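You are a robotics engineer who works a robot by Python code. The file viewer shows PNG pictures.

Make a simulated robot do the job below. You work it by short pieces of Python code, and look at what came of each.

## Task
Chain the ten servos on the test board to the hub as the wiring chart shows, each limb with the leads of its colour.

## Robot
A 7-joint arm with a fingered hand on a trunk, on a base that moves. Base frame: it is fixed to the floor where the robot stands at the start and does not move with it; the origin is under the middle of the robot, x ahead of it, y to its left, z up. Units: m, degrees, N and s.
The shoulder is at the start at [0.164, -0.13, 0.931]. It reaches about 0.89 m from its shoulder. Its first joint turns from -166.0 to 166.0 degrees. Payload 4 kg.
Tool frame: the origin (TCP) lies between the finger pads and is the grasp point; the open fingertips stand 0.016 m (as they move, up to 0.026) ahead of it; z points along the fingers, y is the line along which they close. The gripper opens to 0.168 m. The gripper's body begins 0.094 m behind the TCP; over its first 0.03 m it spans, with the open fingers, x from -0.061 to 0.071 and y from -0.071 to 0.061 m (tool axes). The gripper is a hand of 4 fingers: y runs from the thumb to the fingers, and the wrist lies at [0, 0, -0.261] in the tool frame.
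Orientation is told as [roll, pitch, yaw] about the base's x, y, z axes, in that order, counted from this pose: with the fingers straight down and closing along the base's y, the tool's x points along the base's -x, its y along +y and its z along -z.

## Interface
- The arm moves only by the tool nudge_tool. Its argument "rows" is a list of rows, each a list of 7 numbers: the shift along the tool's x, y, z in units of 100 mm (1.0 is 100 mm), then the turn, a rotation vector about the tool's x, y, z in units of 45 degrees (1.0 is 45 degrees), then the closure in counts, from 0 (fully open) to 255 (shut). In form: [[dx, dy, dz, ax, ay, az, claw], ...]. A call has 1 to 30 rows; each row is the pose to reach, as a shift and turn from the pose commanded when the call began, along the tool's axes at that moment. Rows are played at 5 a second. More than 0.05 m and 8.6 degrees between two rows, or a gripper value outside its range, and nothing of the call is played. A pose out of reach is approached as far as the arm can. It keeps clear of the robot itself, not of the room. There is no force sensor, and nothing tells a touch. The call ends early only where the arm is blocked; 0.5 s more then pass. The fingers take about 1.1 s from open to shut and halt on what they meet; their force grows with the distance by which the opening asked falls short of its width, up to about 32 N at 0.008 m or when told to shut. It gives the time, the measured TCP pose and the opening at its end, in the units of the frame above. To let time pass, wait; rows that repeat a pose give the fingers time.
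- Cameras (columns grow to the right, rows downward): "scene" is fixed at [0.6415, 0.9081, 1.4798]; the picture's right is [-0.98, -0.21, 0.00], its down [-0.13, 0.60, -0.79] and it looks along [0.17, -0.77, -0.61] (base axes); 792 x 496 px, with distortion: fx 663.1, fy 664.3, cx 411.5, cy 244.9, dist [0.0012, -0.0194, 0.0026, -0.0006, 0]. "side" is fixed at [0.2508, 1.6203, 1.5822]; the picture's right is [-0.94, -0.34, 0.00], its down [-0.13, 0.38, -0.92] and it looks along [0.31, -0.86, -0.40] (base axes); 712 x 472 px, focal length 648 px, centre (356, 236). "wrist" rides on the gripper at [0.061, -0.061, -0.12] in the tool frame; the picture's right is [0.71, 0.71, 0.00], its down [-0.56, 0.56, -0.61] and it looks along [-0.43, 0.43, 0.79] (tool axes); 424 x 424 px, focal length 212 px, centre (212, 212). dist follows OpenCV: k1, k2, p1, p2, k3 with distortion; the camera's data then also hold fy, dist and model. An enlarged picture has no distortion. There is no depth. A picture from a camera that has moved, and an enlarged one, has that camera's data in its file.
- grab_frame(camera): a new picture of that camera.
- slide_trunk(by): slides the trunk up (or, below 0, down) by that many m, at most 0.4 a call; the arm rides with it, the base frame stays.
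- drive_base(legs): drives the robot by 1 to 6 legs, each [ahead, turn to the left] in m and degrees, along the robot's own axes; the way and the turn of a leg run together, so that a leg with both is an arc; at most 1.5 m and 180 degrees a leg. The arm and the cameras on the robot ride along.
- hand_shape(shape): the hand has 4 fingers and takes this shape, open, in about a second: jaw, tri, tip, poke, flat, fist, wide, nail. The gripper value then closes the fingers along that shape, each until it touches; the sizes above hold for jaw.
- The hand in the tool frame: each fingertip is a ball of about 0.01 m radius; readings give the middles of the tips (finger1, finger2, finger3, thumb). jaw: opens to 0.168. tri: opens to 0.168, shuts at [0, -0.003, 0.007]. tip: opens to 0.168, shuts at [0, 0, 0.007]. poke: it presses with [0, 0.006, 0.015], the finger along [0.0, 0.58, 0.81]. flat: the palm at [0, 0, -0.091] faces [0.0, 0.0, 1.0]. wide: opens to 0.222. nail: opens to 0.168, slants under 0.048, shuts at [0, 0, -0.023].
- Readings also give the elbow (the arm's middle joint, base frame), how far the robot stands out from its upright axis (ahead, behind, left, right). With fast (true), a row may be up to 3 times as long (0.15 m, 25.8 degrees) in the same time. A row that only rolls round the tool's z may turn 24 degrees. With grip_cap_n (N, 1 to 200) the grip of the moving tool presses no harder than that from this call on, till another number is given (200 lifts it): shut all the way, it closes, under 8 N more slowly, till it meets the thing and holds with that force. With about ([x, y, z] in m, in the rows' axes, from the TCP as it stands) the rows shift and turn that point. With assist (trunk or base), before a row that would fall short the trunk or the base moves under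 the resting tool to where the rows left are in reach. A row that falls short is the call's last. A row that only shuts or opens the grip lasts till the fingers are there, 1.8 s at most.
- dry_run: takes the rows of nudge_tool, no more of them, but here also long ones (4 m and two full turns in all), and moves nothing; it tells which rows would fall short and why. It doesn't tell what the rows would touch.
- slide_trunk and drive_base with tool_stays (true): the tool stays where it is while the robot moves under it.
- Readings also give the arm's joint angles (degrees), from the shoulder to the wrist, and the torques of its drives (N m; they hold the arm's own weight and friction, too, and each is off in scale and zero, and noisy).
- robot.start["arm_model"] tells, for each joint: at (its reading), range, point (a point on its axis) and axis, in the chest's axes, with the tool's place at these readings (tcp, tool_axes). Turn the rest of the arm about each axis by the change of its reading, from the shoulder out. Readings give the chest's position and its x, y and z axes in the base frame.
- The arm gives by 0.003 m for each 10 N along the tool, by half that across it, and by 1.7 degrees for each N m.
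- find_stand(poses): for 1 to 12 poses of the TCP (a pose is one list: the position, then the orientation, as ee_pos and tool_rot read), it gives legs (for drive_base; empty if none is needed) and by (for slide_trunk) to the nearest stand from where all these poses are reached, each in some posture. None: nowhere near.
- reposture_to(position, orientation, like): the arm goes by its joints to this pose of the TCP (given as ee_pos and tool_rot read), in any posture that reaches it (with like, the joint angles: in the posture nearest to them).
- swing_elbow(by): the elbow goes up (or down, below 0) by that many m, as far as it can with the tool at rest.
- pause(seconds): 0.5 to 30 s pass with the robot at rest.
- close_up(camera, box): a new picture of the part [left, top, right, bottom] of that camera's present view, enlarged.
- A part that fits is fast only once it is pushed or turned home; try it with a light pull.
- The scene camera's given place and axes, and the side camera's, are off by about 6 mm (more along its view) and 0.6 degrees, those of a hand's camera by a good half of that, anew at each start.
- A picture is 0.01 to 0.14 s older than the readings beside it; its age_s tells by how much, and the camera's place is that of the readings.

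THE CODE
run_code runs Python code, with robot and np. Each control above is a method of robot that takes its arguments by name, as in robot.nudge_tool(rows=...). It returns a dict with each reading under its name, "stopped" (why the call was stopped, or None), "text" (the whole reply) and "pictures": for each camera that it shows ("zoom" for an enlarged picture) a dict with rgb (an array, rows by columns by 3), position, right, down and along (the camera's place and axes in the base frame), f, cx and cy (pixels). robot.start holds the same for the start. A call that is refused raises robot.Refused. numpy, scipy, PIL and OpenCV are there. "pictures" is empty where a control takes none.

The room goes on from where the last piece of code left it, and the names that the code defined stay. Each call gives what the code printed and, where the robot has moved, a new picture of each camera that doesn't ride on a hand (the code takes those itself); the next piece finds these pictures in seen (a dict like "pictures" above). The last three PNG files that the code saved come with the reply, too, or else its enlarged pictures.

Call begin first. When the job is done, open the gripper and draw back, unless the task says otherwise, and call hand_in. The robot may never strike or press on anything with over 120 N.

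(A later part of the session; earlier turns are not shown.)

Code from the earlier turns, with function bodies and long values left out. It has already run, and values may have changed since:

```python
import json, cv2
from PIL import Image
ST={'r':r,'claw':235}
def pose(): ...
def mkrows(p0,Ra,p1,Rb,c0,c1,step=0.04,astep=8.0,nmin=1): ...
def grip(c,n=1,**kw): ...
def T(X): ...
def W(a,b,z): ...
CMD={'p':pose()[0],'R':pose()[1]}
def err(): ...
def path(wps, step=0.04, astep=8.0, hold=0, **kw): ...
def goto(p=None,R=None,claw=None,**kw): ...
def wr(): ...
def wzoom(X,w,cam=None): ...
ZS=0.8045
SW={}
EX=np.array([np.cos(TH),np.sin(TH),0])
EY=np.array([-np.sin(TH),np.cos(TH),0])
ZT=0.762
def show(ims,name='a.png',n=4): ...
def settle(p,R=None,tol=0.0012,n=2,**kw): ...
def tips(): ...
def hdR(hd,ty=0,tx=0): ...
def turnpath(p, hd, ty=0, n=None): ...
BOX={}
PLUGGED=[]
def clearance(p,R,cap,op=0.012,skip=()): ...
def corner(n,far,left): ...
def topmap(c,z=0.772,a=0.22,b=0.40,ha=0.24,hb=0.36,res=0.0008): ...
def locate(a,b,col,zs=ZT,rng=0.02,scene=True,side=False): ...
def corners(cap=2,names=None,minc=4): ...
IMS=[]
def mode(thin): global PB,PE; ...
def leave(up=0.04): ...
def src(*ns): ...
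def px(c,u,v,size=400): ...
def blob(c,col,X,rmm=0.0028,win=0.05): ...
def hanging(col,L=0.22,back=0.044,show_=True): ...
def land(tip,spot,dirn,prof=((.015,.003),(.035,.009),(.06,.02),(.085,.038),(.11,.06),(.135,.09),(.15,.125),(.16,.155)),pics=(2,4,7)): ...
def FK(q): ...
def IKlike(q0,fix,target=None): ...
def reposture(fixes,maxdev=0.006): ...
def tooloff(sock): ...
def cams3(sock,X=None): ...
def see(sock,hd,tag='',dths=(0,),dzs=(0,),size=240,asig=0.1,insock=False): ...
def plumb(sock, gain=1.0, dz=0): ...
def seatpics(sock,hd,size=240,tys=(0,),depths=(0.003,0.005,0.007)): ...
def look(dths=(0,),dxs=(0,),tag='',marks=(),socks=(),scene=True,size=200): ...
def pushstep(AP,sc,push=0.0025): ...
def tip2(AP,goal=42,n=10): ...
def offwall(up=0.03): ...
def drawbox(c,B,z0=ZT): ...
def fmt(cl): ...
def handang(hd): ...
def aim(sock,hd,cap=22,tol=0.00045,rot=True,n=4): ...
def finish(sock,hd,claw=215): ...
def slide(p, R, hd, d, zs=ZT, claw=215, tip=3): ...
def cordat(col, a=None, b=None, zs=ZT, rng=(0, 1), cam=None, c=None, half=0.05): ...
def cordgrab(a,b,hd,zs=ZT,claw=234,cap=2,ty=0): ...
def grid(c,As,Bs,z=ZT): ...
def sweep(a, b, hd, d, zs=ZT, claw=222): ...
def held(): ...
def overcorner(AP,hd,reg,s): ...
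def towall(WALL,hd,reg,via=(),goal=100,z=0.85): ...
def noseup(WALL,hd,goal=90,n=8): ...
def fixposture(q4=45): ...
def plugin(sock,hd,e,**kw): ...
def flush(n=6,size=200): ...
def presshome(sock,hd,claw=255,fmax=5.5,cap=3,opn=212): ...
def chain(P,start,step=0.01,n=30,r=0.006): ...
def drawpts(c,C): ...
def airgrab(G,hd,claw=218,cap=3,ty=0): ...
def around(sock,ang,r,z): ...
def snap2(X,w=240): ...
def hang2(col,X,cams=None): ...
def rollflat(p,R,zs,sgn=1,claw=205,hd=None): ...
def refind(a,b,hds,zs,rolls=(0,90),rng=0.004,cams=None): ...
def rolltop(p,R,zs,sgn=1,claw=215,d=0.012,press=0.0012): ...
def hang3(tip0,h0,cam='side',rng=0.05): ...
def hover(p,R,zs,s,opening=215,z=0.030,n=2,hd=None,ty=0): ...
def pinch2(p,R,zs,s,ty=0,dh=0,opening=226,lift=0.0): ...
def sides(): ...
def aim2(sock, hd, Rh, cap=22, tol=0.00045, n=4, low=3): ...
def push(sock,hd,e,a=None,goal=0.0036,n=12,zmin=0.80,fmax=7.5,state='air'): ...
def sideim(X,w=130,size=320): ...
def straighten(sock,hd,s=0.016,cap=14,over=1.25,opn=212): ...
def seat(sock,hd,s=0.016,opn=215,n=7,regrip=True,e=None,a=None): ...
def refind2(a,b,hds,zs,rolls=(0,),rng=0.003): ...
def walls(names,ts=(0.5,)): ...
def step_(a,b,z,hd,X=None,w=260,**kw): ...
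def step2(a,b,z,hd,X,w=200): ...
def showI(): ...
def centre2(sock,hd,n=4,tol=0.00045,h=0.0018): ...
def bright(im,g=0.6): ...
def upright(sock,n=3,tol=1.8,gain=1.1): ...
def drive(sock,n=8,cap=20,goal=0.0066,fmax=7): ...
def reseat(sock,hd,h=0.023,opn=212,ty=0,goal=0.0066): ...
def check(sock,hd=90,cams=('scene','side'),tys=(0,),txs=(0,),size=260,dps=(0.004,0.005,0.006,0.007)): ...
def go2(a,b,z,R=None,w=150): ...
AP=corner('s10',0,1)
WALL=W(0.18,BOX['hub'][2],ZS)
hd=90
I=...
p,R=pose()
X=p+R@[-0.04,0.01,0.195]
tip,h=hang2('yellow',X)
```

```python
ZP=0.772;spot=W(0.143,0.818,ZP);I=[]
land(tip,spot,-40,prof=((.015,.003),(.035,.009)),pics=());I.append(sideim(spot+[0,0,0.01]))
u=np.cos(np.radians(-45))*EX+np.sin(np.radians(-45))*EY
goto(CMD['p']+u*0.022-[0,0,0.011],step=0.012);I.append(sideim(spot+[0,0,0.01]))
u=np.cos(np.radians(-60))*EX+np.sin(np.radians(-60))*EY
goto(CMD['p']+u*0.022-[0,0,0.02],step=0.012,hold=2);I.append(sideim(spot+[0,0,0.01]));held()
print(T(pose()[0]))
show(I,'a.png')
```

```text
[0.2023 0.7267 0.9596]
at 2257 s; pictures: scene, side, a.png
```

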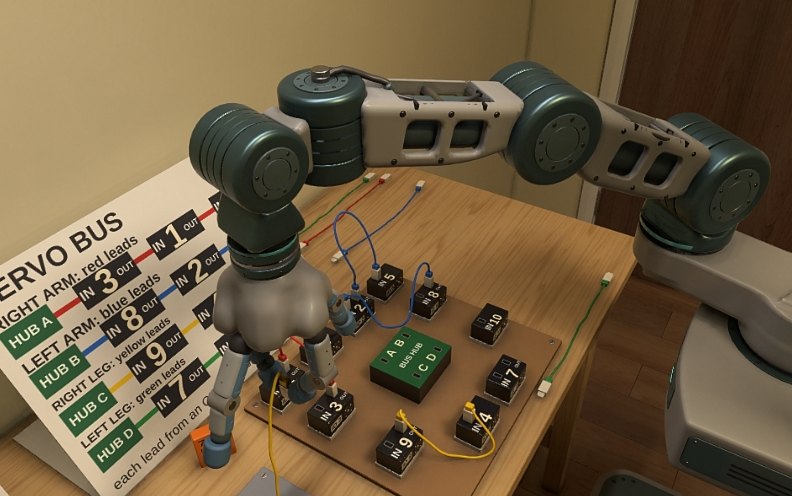

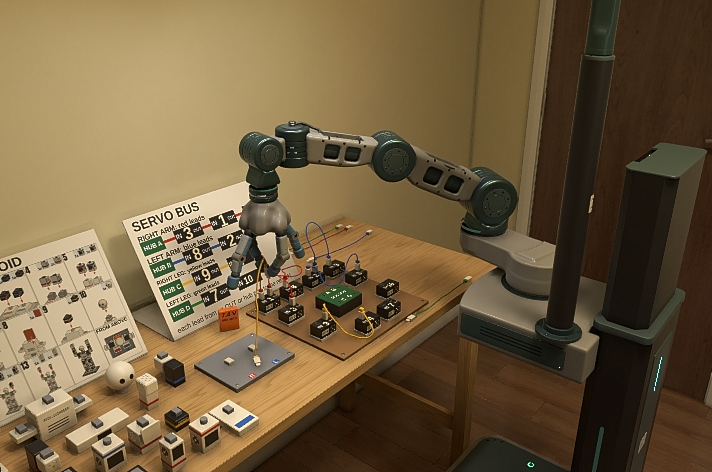

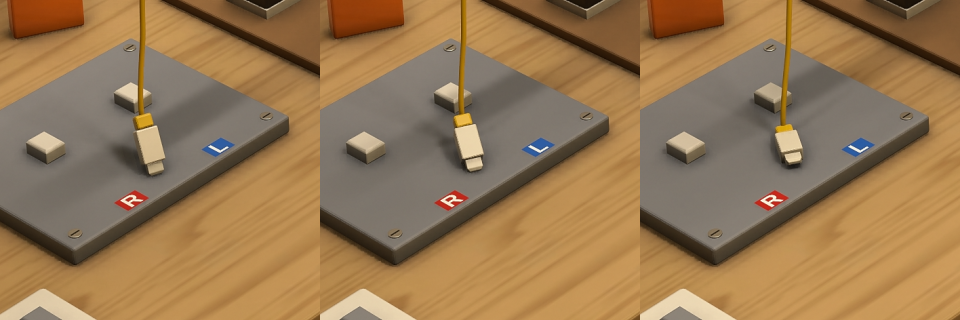

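```python
I=[];X=W(0.17,0.70,0.80);sock,hd='C',270
for w_ in [(0.195,0.68,0.925),(0.185,0.62,0.882),(0.175,0.575,0.858)]:
    goto(W(*w_),step=0.01,hold=1);held();I.append(sideim(X,190))
settle(SW[sock]+[0,0,0.042],hdR(hd),step=0.006);held();I.append(sideim(X,190))
print(ST['r']['joint angles']);show(I,'b.png')
IMS.clear();e,a=see(sock,hd,dths=(0,-8,-16,8));flush(1,280)
```

```text
[77.9, -115.9, 81.5, 8.6, -51.2, 89.6, -90.7]
 tip [ 0.6  0.5 15.9] ang [1.2 3.9 1.5] | piv 86 s 14.9 off 1.4 [69, 84, 85] errz 0.6 w 10.0
at 2266 s; pictures: scene, side, b.png, a.png
```

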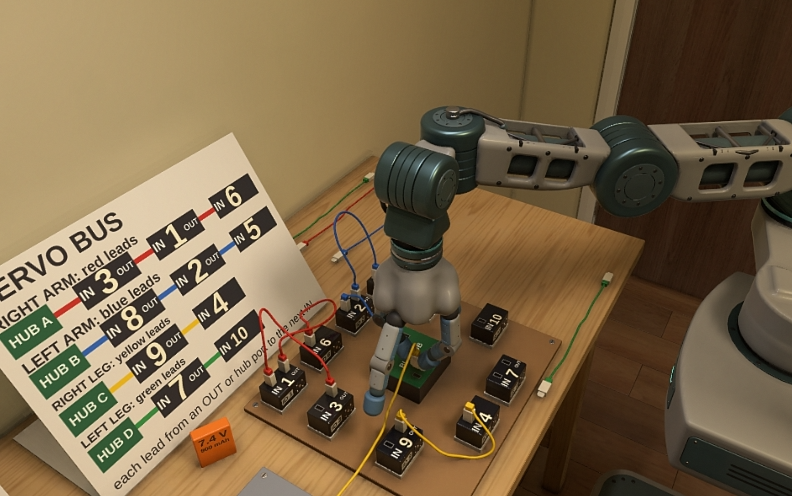

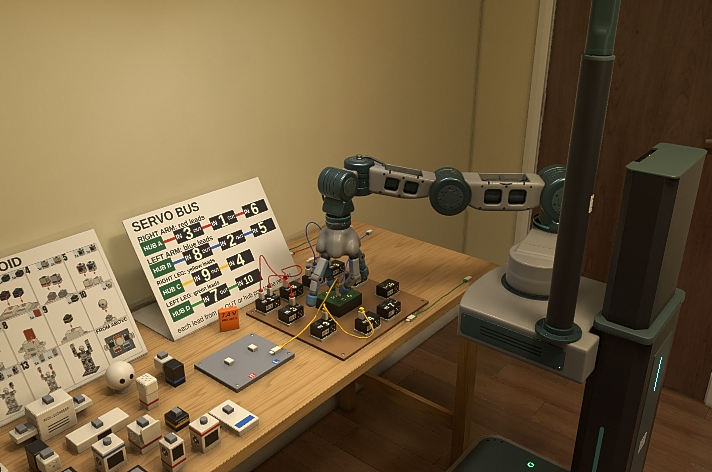

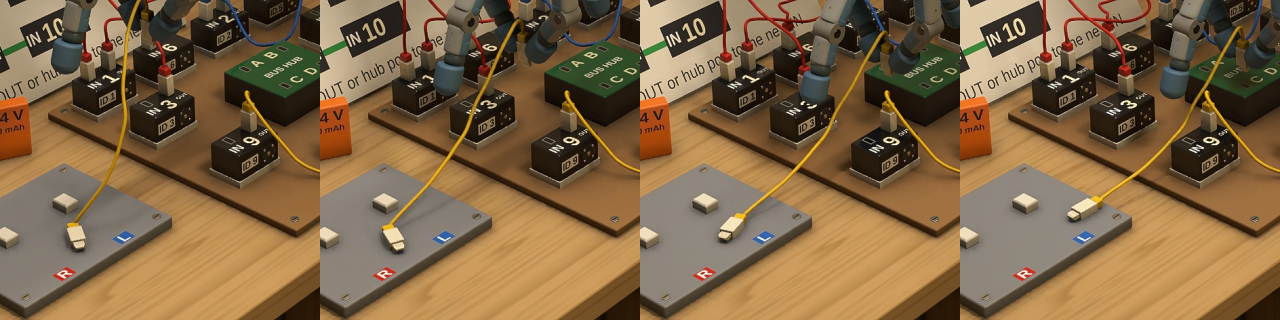

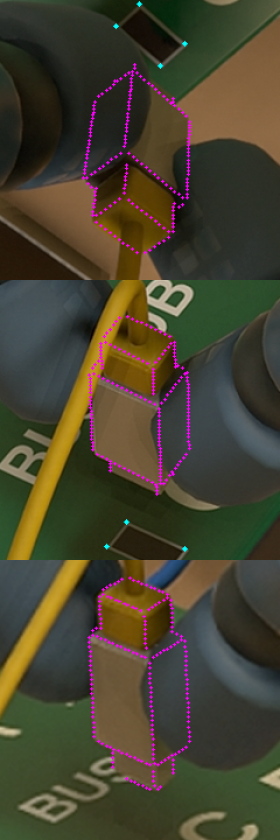

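```python
goto(W(0.17,0.55,0.865),step=0.008,hold=1)
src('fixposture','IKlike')
try:
    reposture([{4:-35},{4:-18},{4:0}])
    fixposture(60)
except Exception as ex: print('EX',ex)
print(ST['r']['joint angles'],np.round(err(),1),ST['r']['grip_width']);show([sideim(X,190)])
```

```text
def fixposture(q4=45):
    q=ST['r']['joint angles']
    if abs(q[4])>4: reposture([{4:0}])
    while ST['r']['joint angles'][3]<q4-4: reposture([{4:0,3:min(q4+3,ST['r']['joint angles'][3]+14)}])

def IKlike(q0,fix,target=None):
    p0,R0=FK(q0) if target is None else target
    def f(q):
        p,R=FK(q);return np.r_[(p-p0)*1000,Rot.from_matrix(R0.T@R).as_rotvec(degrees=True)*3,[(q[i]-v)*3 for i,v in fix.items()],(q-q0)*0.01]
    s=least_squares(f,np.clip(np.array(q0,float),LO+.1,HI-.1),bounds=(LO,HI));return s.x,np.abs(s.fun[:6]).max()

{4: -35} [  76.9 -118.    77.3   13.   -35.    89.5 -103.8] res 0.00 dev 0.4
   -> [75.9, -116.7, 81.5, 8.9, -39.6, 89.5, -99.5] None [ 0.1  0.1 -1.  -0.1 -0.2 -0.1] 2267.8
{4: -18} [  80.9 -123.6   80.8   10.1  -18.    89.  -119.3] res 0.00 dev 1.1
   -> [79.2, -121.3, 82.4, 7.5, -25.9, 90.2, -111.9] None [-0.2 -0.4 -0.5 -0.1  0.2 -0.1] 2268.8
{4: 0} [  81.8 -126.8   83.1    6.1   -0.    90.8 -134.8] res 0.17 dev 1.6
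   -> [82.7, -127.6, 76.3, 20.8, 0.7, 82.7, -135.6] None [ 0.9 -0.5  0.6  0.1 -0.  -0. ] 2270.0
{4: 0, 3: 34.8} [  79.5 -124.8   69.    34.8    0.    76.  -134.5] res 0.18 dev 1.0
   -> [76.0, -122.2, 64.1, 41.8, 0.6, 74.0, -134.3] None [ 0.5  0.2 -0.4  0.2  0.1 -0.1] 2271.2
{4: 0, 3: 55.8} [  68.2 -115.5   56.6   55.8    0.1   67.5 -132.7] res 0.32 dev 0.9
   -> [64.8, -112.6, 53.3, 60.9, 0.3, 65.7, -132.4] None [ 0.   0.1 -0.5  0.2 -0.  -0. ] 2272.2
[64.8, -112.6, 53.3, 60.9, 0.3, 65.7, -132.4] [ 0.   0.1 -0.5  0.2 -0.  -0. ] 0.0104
at 2272 s; pictures: scene, side, a.png
```

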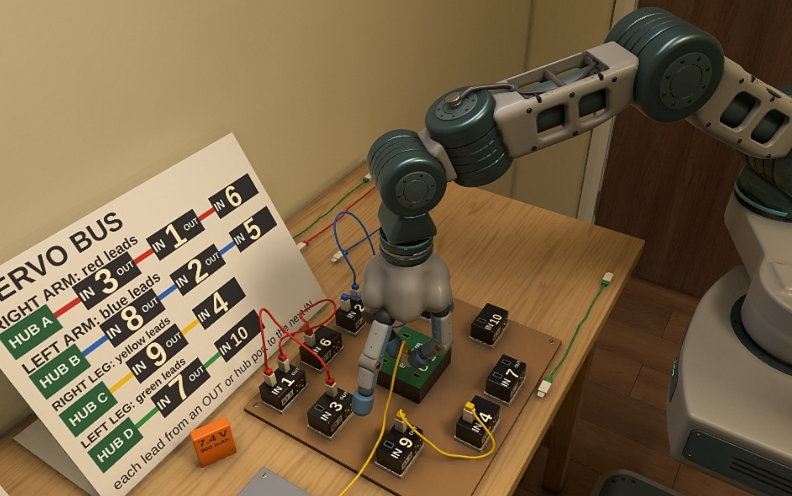

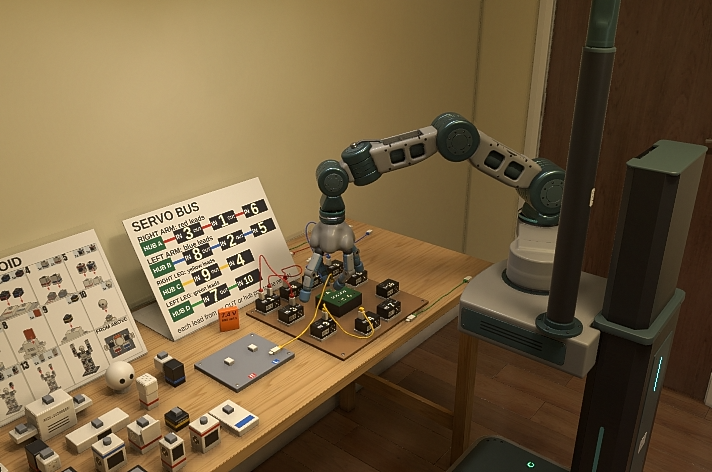

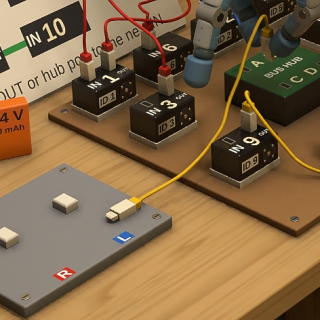

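```python
settle(SW[sock]+[0,0,0.042],hdR(hd),step=0.006);IMS.clear()
try:
    e,a=see(sock,hd,dths=(0,-4,4));e,a=aim(sock,hd)
    e,a=push(sock,hd,e,a,n=10)
    if e[2]<-0.0033: seat(sock,hd,regrip=False,e=e,a=a)
finally: flush(8)
print(PLUGGED);show([sideim(X,190)],'b.png')
```

```text
tip [-0.3 -0.3 15.8] ang [-0.7  4.9  0.8] | piv 85 s 13.8 off 1.1 [64, 77, 98] errz -0.2 w 10.4 
10mm tip [ 1.   0.4 10.3] ang [0.1 4.3 0.6] | piv 86 s 13.7 off 1.0 [63, 80, 82] errz 0.6 w 10.5 
4mm tip [-0.2  0.8  4.3] ang [-0.6 -0.7 -0.1] | piv 86 s 14.7 off 1.5 [45, 80, 86] errz -1.4 w 10.5 
ctr tip [-0.6 -0.4  1.7] ang [ 0.2 -0.3 -0.6] | piv 86 s 14.6 off 1.6 [57, 71, 84] errz -0.1 w 10.5 
ctr tip [0.4 0.2 0.8] ang [ 0.2 -0.2 -0.5] | piv 86 s 13.9 off 1.2 [61, 69, 84] errz 0.7 w 10.5 
hand [-0.1 -4.3 -0.6] clear at 4 mm deep {'rear': (9.1, 'plug9o'), 'pinch': (6.5, 'hub'), 'front': (16.1, 'hub')}
down tip [-0.   0.3 -0. ] ang [-0.3 -0.8 -0.4] | piv 86 s 14.7 off 1.6 [63, 75, 103] errz -0.1 w 10.3 
push tip [-0.5  0.2 -1.8] ang [ 1.1  0.1 -0.2] | piv 85 s 13.5 off 1.0 [63, 75, 86] errz 0.8 w 10.4 
push tip [-0.4  0.2 -2. ] ang [-0.2 -0.4  0.3] | piv 86 s 13.2 off 1.0 [64, 74, 82] errz 2.3 w 10.4 
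push tip [-0.2  0.1 -3.7] ang [-0.2  0.2  0. ] | piv 85 s 12.7 off 0.7 [63, 74, 89] errz 3.7 w 10.8 
z 0.8267 front [96.  6.] rear [-97.   5.]
seat tip [-0.2  0.3 -4. ] ang [-0.7 -0.8  0. ] | piv 86 s 12.8 off 0.9 [58, 78, 82] errz 3.3 w 10.8 
seat tip [-0.2  0.2 -6.3] ang [-0.6  1.4 -0.7] | piv 84 s 13.3 off 1.0 [62, 75, 80] errz 3.6 w 10.8 
seat tip [-0.2  0.2 -6.8] ang [-0.2  0.3 -0.3] | piv 85 s 13.2 off 1.1 [55, 79, 81] errz 4.5 w 10.8 
insock tip [-0.2  0.3 -6.5] ang [ 0.9  0.5 -0.4] | piv 85 s 21.7 off 1.7 y 0.4 [110, 101, 119]
DEPTH 6.5
['8o', '2i', '6i', '1o', '3o', '1i', '9o', '4i', '2o', '5i', 'C']
at 2295 s; pictures: scene, side, a.png, b.png
```

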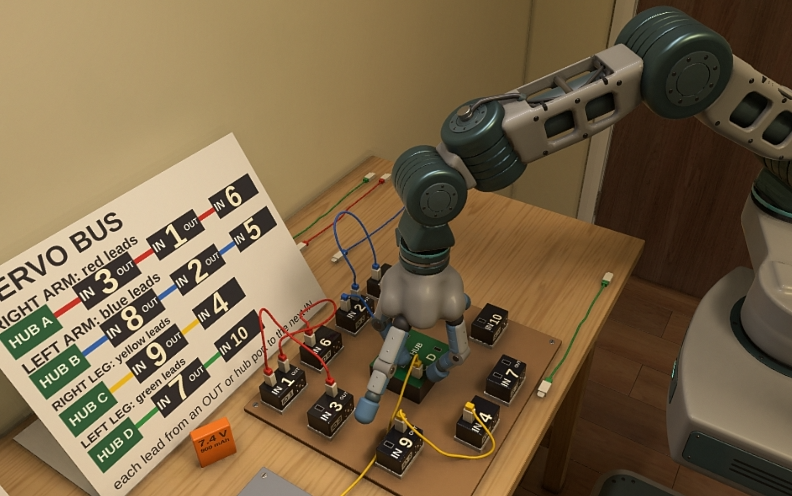

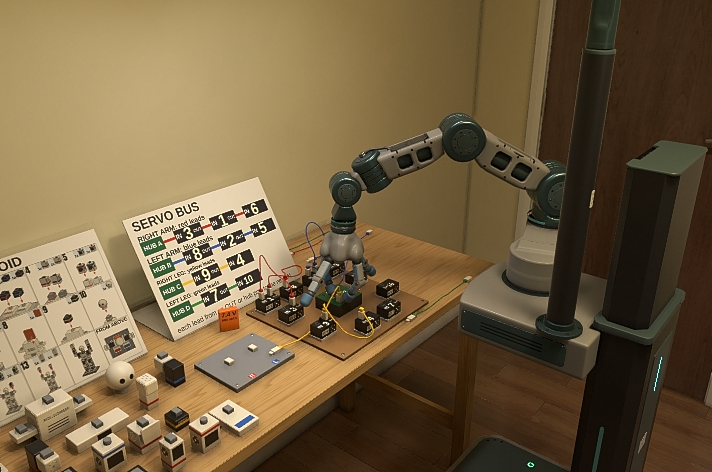

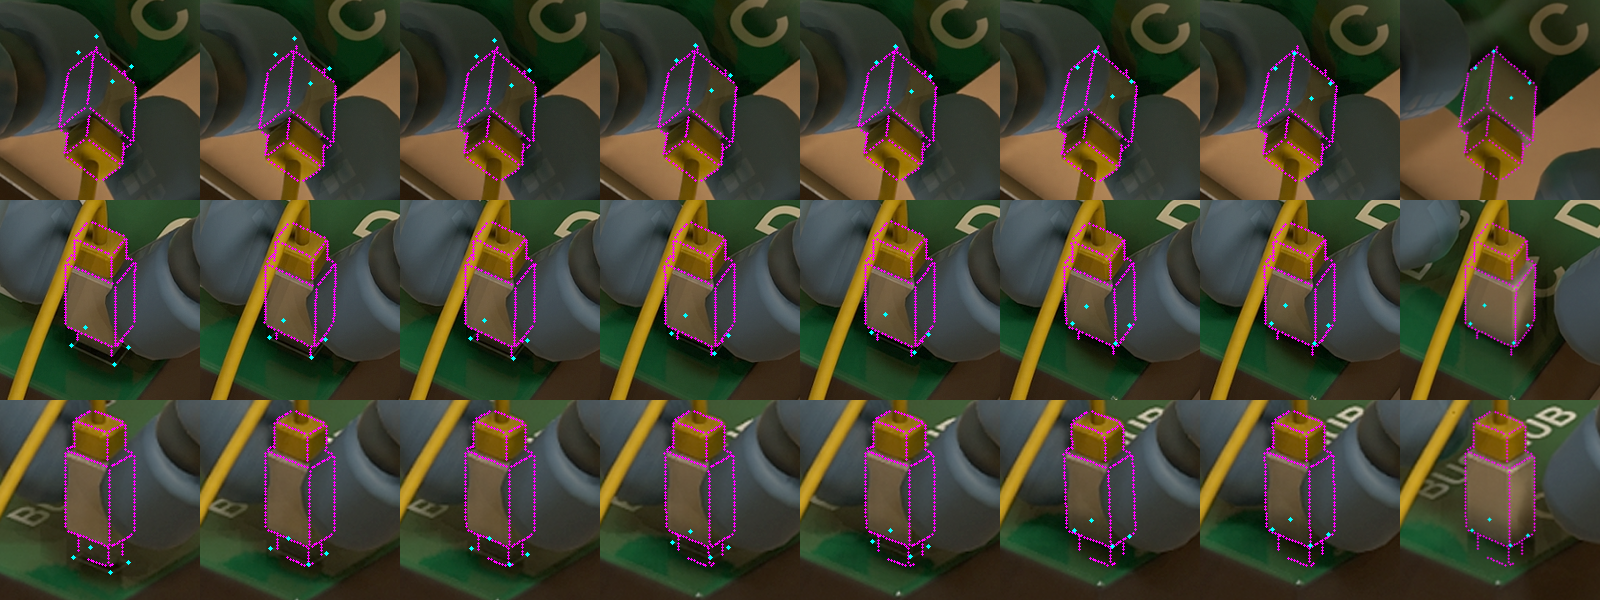

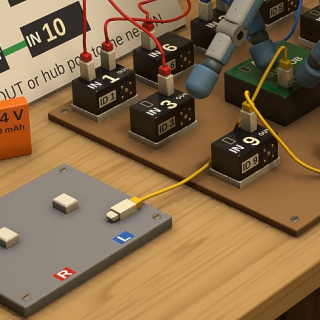

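```python
goto(CMD['p']+[0,0,0.10],claw=205,step=0.012)
path(turnpath(W(0.13,0.66,0.95),180));path(turnpath(W(0.165,0.745,0.91),98),hold=1)
settle(W(0.165,0.745,0.86),hdR(98),claw=200,tol=0.002,step=0.015);print(ST['r']['joint angles'])
mode(False);p,R,ims=locate(0.165,0.75,'yellow',zs=ZP,rng=0.02,scene=False)
c=T(p-R[:,2]*0.00975);zz=R[:,2];h=np.degrees(np.arctan2(zz@EY,zz@EX))
p,R,ims=refind2(c[0],c[1],(h,),ZP)
c_=wr();show([cv2.resize(i,(320,320)) for i in ims]+[cv2.resize(c_['rgb'],(320,320)),sideim(W(0.17,0.68,0.79),170)])
for dh in (0,5,10,15):
    Rg=hdR(h+dh);G=np.r_[(p-zz*0.014)[:2],ZP+0.0155];print(dh,fmt(clearance(G,Rg,1,0.02,skip=('plate',))))
```

```text
[19.6, -81.8, 65.0, 39.1, 0.6, 76.0, 53.8]
guess 1.36 0.1618 0.7548 90
centre [0.1633 0.7549 0.7751] heading 87.9 down 0.2 widthaxis az -2.1 el 1.1 [162]
centre [0.163  0.7551 0.7761] heading 88.0 down 0.4 widthaxis az -2.0 el 1.6 [132, 117]
0 {'rear': (-2.4, 's9'), 'pinch': (13.7, 'studL'), 'front': (25.8, 'table')}
5 {'rear': (7.9, 's9'), 'pinch': (12.1, 'studL'), 'front': (25.8, 'table')}
10 {'rear': (17.7, 's9'), 'pinch': (10.8, 'studL'), 'front': (25.8, 'table')}
15 {'rear': (17.8, 'board'), 'pinch': (9.8, 'studL'), 'front': (25.8, 'table')}
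at 2304 s; pictures: scene, side, a.png
```

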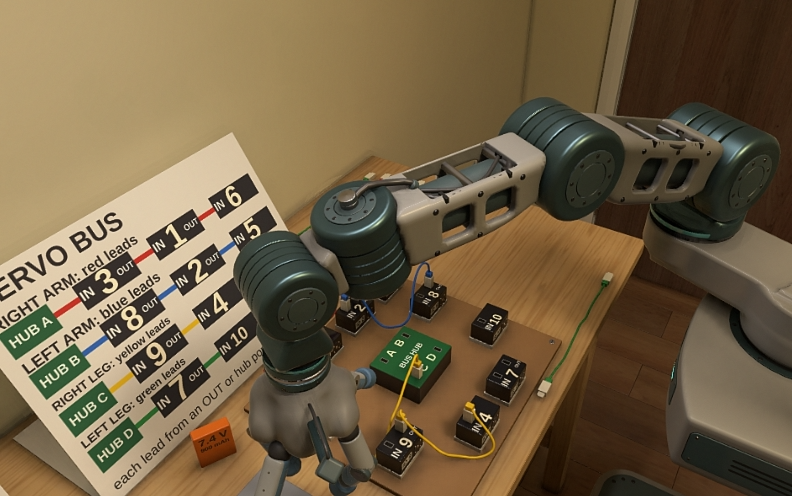

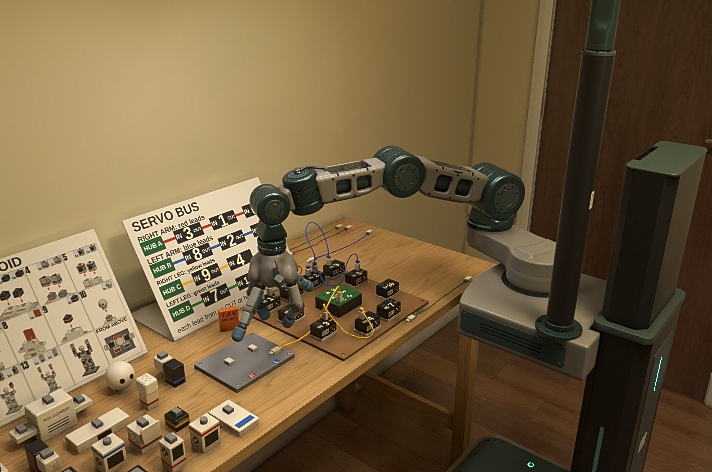

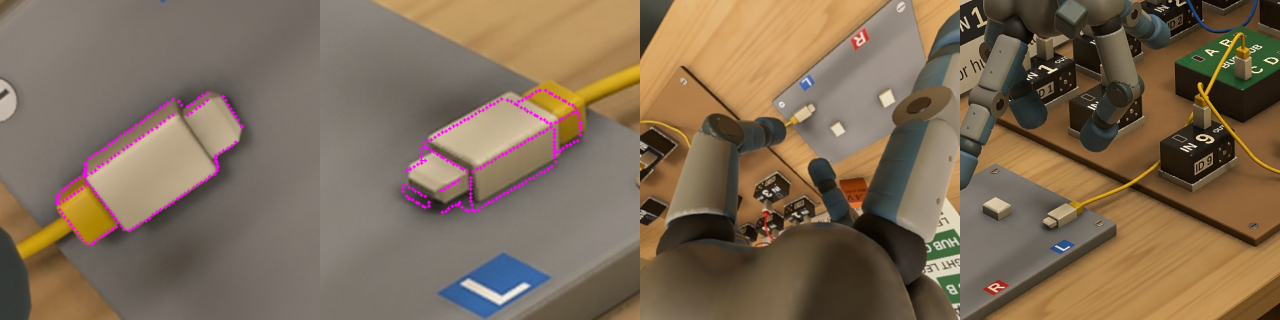

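```python
ZP=0.7725;s=0.0145;BOX['plate']=(0.125,0.265,0.73,0.90,0.7725)
zz=R[:,2];G=np.r_[(p-zz*s)[:2],0]
settle(G+[0,0,ZP+0.036],hdR(98),claw=217,step=0.01,grip_cap_n=1)
p,R,ims=refind2(0.163,0.755,(88,),ZP)
pl=BOX.pop('plate')
try: pinch2(p,R,ZP,s,dh=10,lift=0.012)
finally: BOX['plate']=pl
X=pose()[0]-[0,0,0.008]
show([cv2.resize(i,(320,320)) for i in ims]+[cv2.resize(wzoom(X,110)['rgb'],(320,320)),sideim(W(0.17,0.68,0.79),170)])
print(corners(names=['s9','s3'],minc=1))
```

```text
centre [0.163  0.7557 0.7765] heading 87.7 down 0.1 widthaxis az -2.3 el 0.7 [119, 114]
{'rear': (17.3, 's9'), 'pinch': (11.1, 'studL'), 'front': (26.3, 'table')}
pinch [-0.2 -1.1  1.6 -0.   0.1 -0.1] 1.1 w 10.1 side x 124 z -12.2 | f2 [-0.3 15.7  7. ] th [ -0.3 -13.4   7.1]
[('s9', 0, 0, [(-145, 8), (-135, 13), (-125, 3)]), ('s9', 0, 1, [(125, 6), (135, 18), (145, 8)]), ('s9', 1, 0, [(-35, 7), (-25, 17)]), ('s9', 1, 1, [(25, 25), (35, 9), (65, 6)]), ('s3', 0, 0, [(-135, 4)]), ('s3', 0, 1, [(115, 21), (125, 6)]), ('s3', 1, 0, [(-55, 1), (-35, 5)])]
at 2314 s; pictures: scene, side, a.png
```

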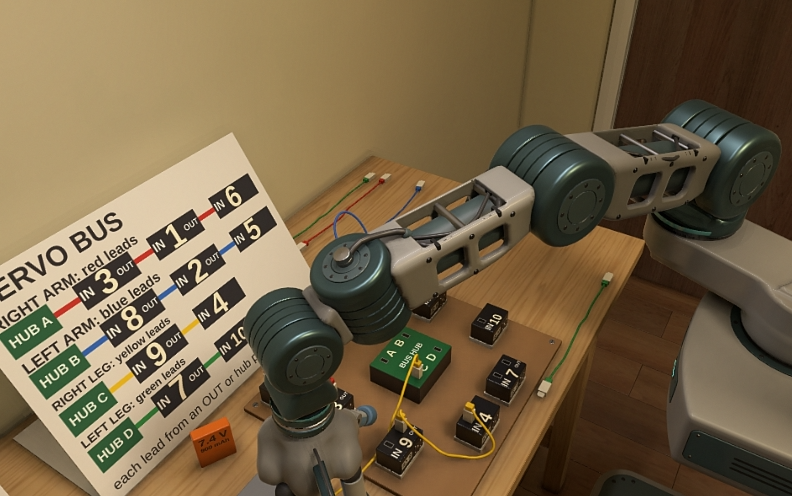

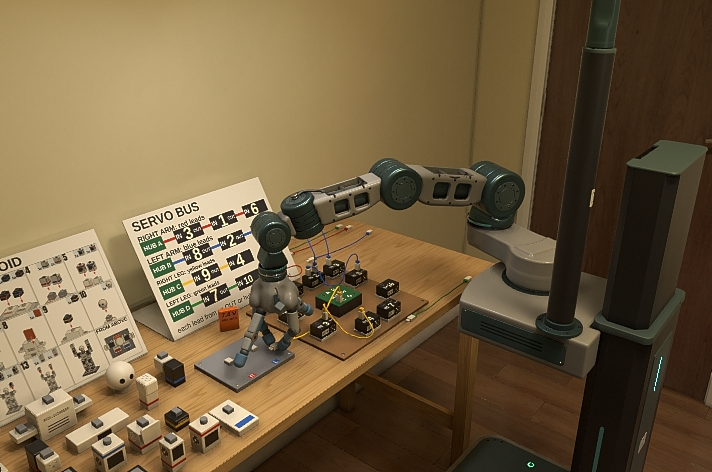

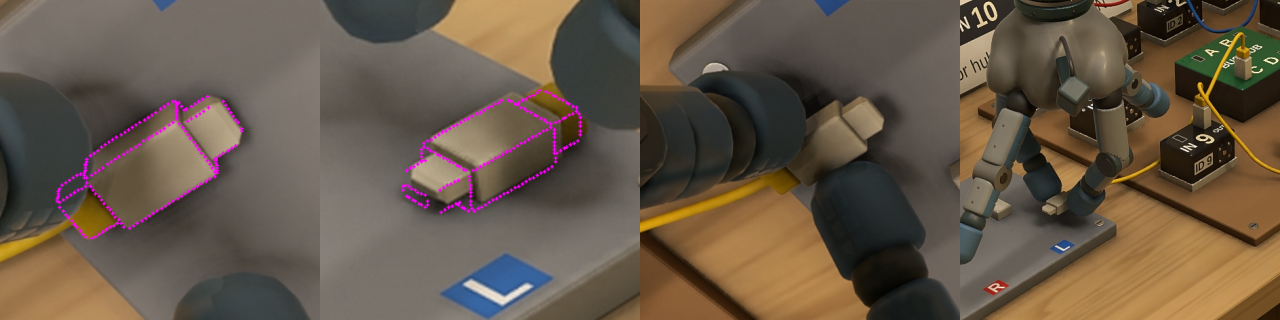

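```python
I=[];X=W(0.16,0.64,0.81);AP=corner('s9',0,1);hd=135
try:
    step2(0.168,0.738,0.835,102,X,170)
    step2(0.15,0.70,0.846,120,X,170)
    step2(0.125,0.67,0.846,132,X,170)
    IMS.clear();overcorner(AP,hd,'9i',s);I.append(snap2(X,240))
finally: show([i[0] for i in I]+[i[1] for i in I],'b.png',n=len(I));flush(1,260)
print(ST['r']['joint angles'])
```

```text
over piv 18 s 13.2 off 10.1 lean 2 tw 2 y -1.0 [16, 33, 54] w 0.2  apex [ -9.3   0.4 -10.3]
Traceback (most recent call last):
  File "code288", line 7, in <module>
    IMS.clear();overcorner(AP,hd,'9i',s);I.append(snap2(X,240))
                ~~~~~~~~~~^^^^^^^^^^^^^^
  File "code162", line 12, in overcorner
    if HELD['q'][0]<55: raise RuntimeError('plug not seen')
                        ^^^^^^^^^^^^^^^^^^^^^^^^^^^^^^^^^^^
RuntimeError: plug not seen
at 2325 s; pictures: scene, side, b.png, a.png
```

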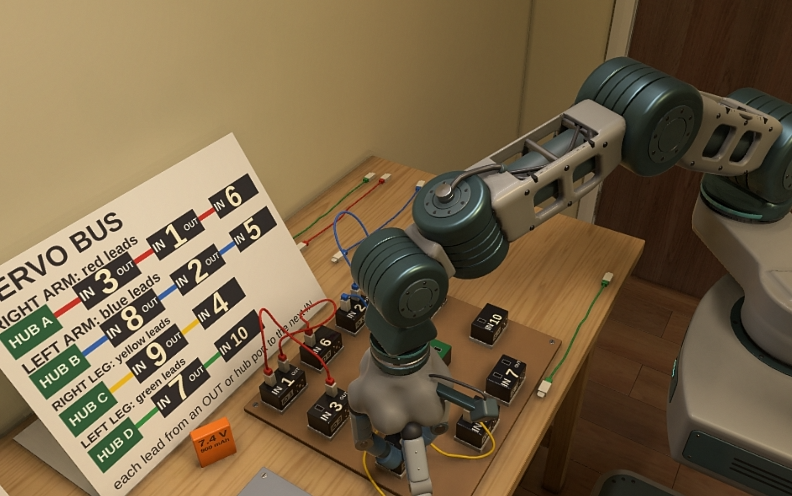

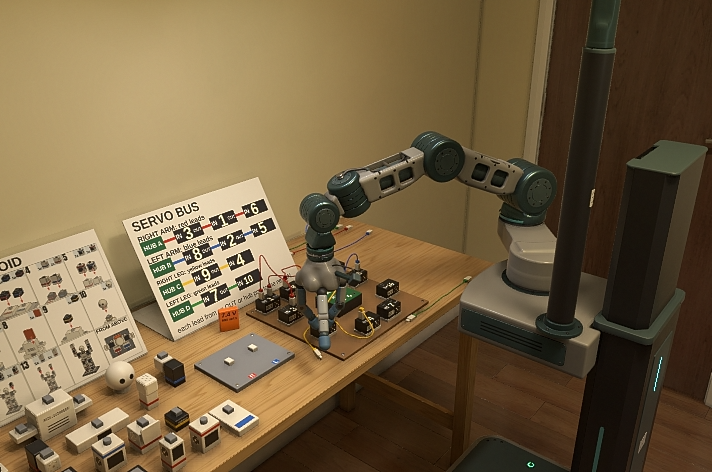

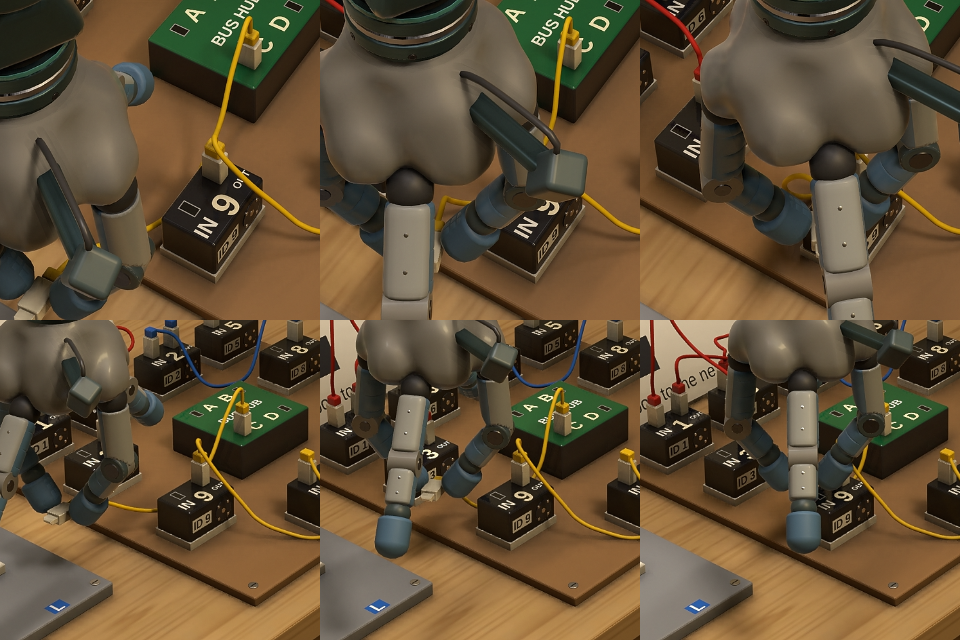

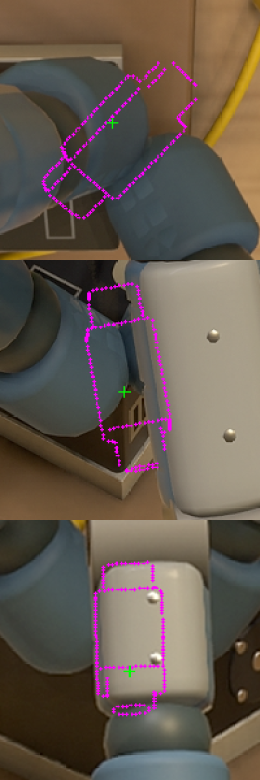

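```python
goto(CMD['p']+[0,0,0.05],claw=200,step=0.015);settle(W(0.10,0.705,0.87),hdR(160),tol=0.002);ST['hd']=160
c_=wr();Image.fromarray(topmap(c_,z=0.768,a=0.13,b=0.68,ha=0.13,hb=0.13,res=0.0005)).save('b.png')
show([sideim(W(0.12,0.68,0.78),150,480),cv2.resize(wzoom(W(0.10,0.70,0.77),150)['rgb'],(480,480))],n=2)
```

```text
at 2330 s; pictures: scene, side, b.png, a.png
```

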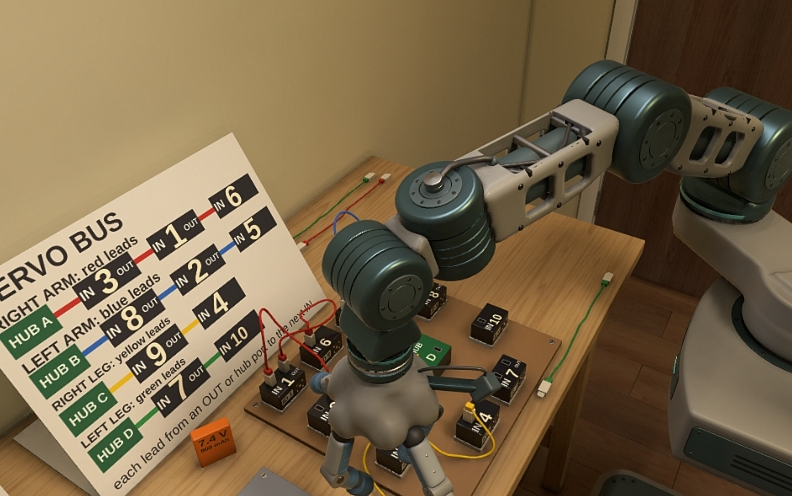

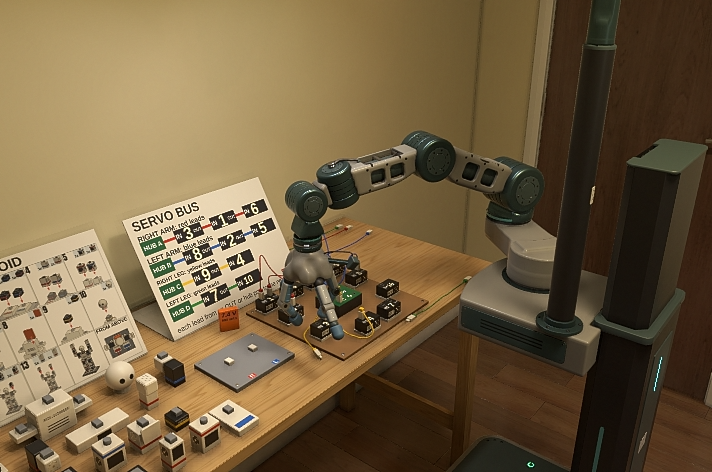

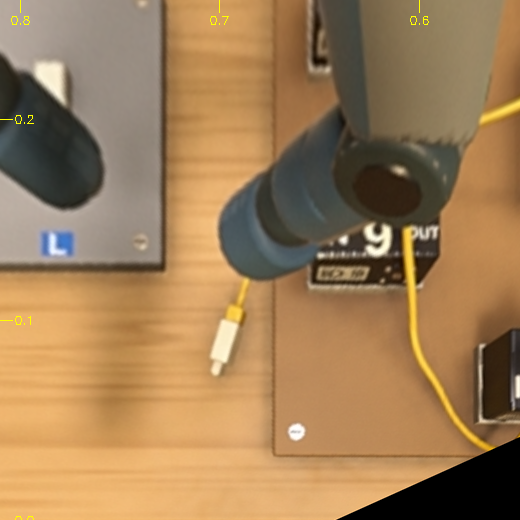

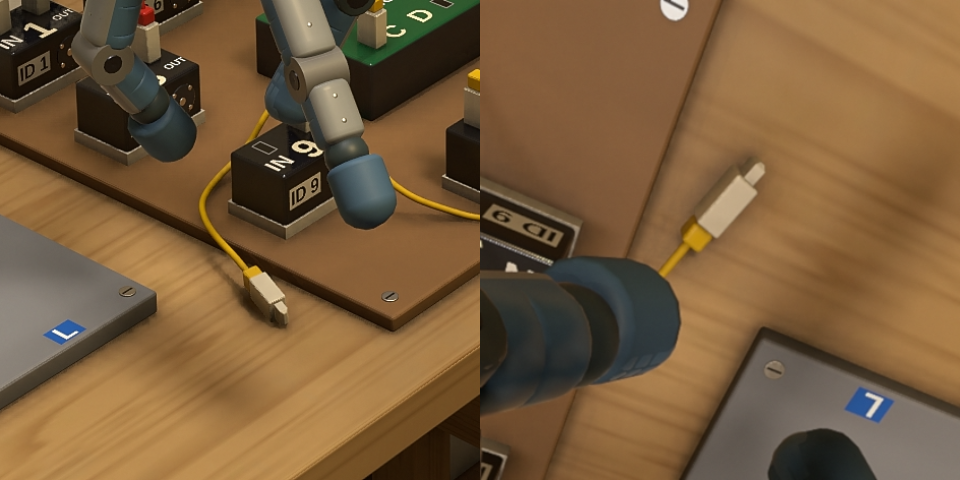

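```python
p,R,ims=refind2(0.09,0.697,(162,),ZT,rolls=(90,))
settle(W(0.092,0.70,0.82),hdR(150),claw=205,step=0.012);ST['hd']=150
p,R,ims=refind2(*T(p-R[:,2]*0.00975)[:2],(162,),ZT,rolls=(90,))
c_=wr();m=topmap(c_,z=0.770,a=0.09,b=0.69,ha=0.06,hb=0.06,res=0.0003)
for B in np.arange(0.64,0.75,0.01):
    x=int((0.75-B)/0.0003);cv2.line(m,(x,380),(x,400),(0,255,255),1);cv2.putText(m,'%d'%round(B*100),(x-8,376),0,0.35,(0,255,255),1)
show([cv2.resize(i,(400,400)) for i in ims]+[m[:400,:400]],n=3);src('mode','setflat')
```

```text
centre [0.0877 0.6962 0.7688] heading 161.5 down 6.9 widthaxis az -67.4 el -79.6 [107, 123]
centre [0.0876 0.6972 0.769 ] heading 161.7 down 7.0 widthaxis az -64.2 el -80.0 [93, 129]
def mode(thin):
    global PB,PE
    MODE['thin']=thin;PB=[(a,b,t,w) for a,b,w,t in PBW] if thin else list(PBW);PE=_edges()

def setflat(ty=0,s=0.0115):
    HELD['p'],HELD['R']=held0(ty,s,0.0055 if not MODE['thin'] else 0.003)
at 2332 s; pictures: scene, side, a.png
```

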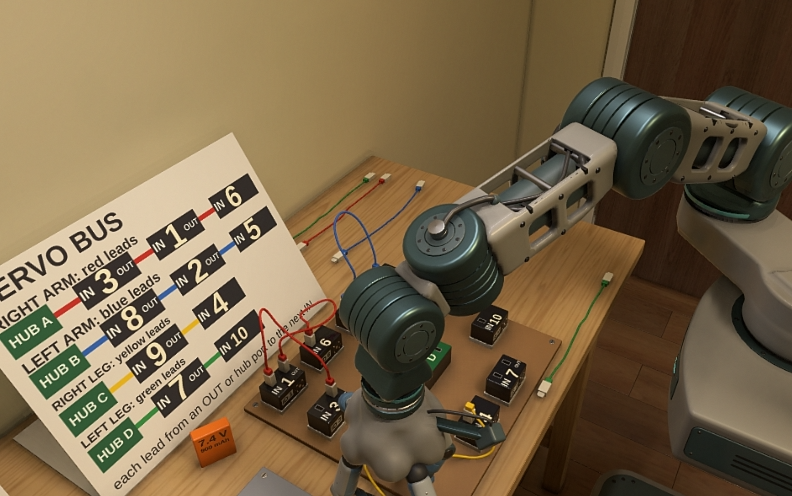

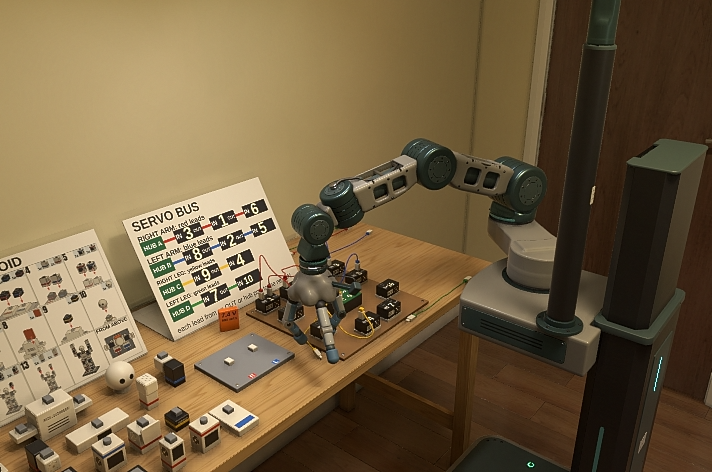

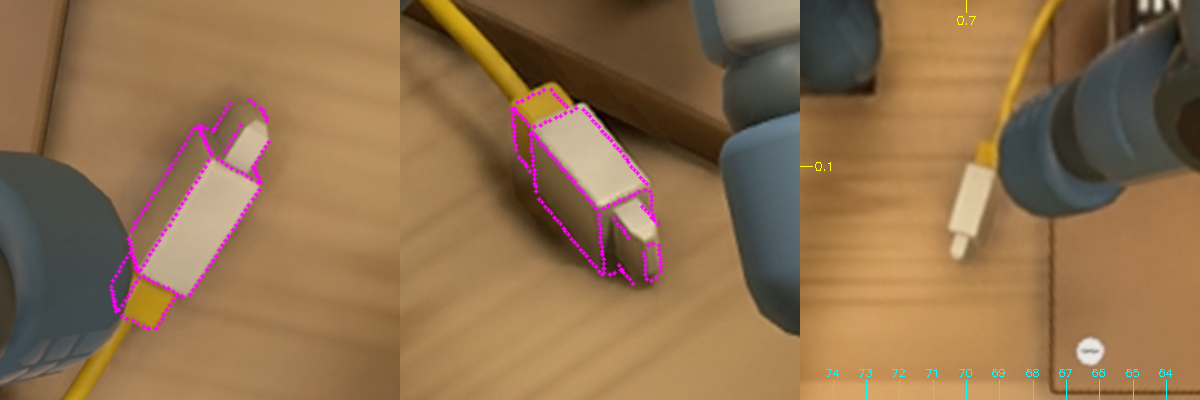

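```python
zz=R[:,2];G=np.r_[(p-zz*0.012)[:2],0];Rg=hdR(152);ST['hd']=152
print(fmt(clearance(G+[0,0,0.782],Rg,1,0.012,skip=('board',))))
settle(G+[0,0,0.80],Rg,claw=224,tol=0.001,step=0.008,grip_cap_n=1)
goto(G+[0,0,0.7875],step=0.004,hold=1);grip(236,2);print(tips(),np.round(err(),1))
goto(G+[0,0,0.7815],step=0.003,hold=1);print(np.round(err(),1));grip(255,3,grip_cap_n=1);print(tips(),np.round(err(),1))
grip(255,2,grip_cap_n=2);goto(CMD['p']+[0,0,0.012],step=0.004,hold=1);print(tips())
X=pose()[0]-[0,0,0.008];show([cv2.resize(wzoom(X,110)['rgb'],(360,360)),sideim(X,100,360)])
```

```text
{'rear': (12.5, 's3'), 'pinch': (18.0, 'plate'), 'front': (20.3, 'table')}
w 16.0 side x 121 z -10.5 | f2 [ 0.3 15.8  5.6] th [  0.5 -14.8   6.4] [-3.5  0.5 -0.4 -0.3  0.4 -0.5]
[-1.2  0.8 -0.4 -0.3  0.4 -0.5]
w 7.7 side x 121 z -10.5 | f2 [ 0.5 13.8  6.4] th [  0.1 -11.8   6.6] [-1.2  0.8 -0.4 -0.3  0.4 -0.5]
w 8.8 side x 116 z -6.2 | f2 [ 0.7 13.3  5.7] th [  0.1 -11.8   6.6]
at 2341 s; pictures: scene, side, a.png
```

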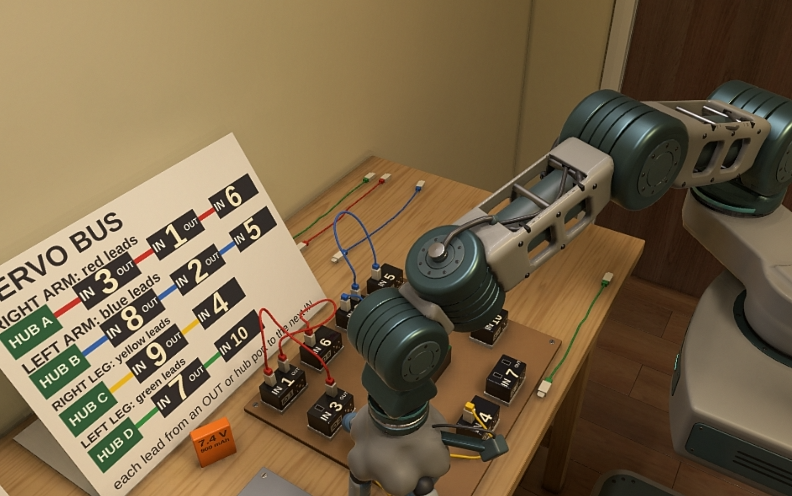

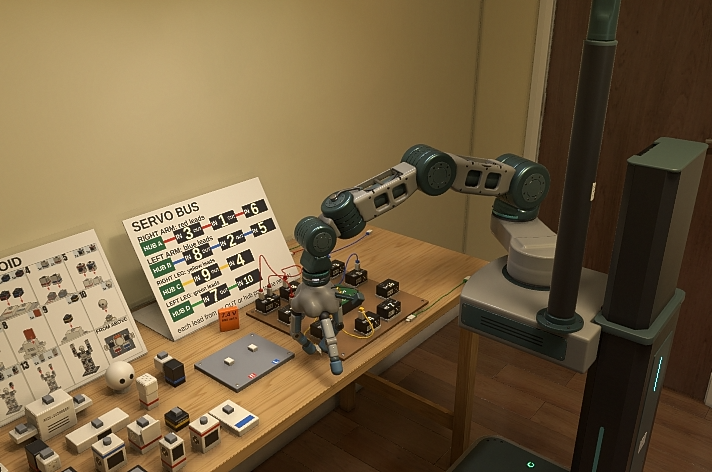

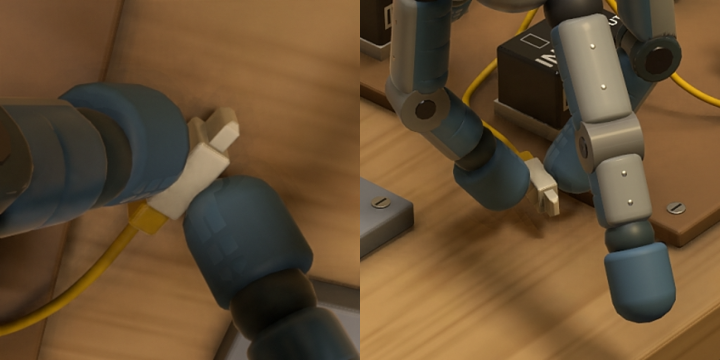

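```python
ST['hd']=140;P0=W(0.086,0.722,0.7925)
goto(P0+[0,0,0.004],hdR(140),step=0.006,astep=4,hold=1);held()
for tx in (42,-42):
    Rg=hdR(140,0,tx);w_=Rg@[0,0,-0.26];print(tx,'wrist dir',np.round(np.degrees(np.arctan2(w_@EY,w_@EX))),fmt(clearance(P0,Rg,1,0.012)))
tx=[t for t in (42,-42) if (hdR(140,0,t)@[0,0,-1])@EY>0][0];Rg=hdR(140,0,tx)
rows=mkrows(CMD['p'],CMD['R'],P0,Rg,255,255,astep=6)
d=robot.dry_run(rows=rows);print(d['text'][:400]);show([sideim(P0,130)])
```

```text
42 wrist dir 50.0 {'rear': (19.5, 'board'), 'pinch': (2.0, 'plate'), 'front': (27.5, 'table')}
-42 wrist dir -130.0 {'rear': (-0.3, 's9'), 'pinch': (29.2, 'plate'), 'front': (27.5, 'table')}
every row is in reach
fingertips at the last pose, as now bent (base frame): [[0.692, 0.629, 0.798], [0.753, 0.53, 0.78], [0.815, 0.427, 0.799], [0.737, 0.52, 0.796]]
at 2342 s; pictures: scene, side, a.png
```

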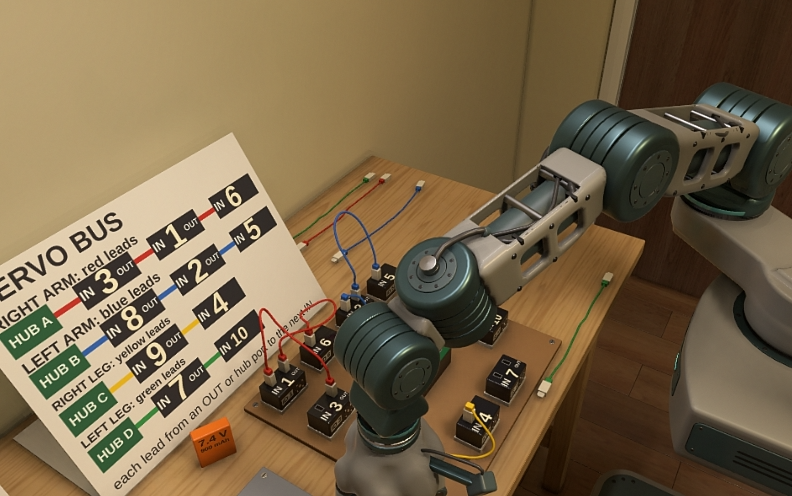

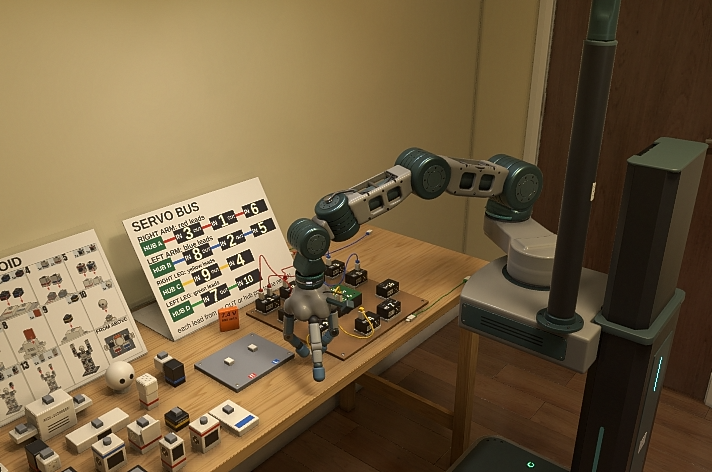

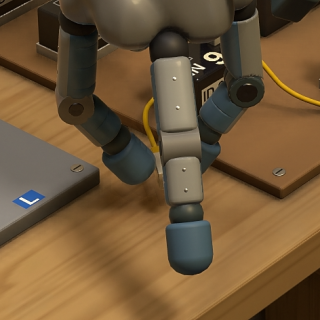

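```python
I=[]
goto(P0+[0,0,0.012],step=0.006);goto(None,Rg,astep=4,hold=2);held();print(np.round(err(),1),ST['r']['joint angles'])
goto(P0+[0,0,0.0005],step=0.003,hold=2);print(np.round(err(),1),tips());I+=[cv2.resize(wzoom(P0-[0,0,0.012],120)['rgb'],(320,320)),sideim(P0,120)]
grip(238,3,grip_cap_n=1);print(tips());I+=[cv2.resize(wzoom(P0-[0,0,0.012],120)['rgb'],(320,320))]
goto(CMD['p']+[0,0,0.025],step=0.006,claw=232,hold=1)
goto(W(0.088,0.72,0.83),hdR(140),astep=5,claw=205,hold=2);I+=[cv2.resize(wzoom(P0-[0,0,0.025],120)['rgb'],(320,320)),sideim(P0-[0,0,0.02],120)]
show(I,n=5);print(ST['r']['joint angles'])
```

```text
[-3.2 -0.6  0.2 -0.1 -0.  -0.5] [-60.6, 15.9, 75.9, 44.7, -16.9, 101.6, 12.4]
[-3.8  0.4  1.4 -0.1 -0.  -0.3] w 8.8 side x 116 z -6.2 | f2 [ 0.7 13.3  5.7] th [  0.1 -11.8   6.6]
w 11.5 side x 120 z -8.6 | f2 [-0.6 13.1  5.9] th [ -0.6 -14.7   6. ]
[37.6, -100.2, 84.5, 5.8, -42.1, 89.5, 54.5]
at 2352 s; pictures: scene, side, a.png
```

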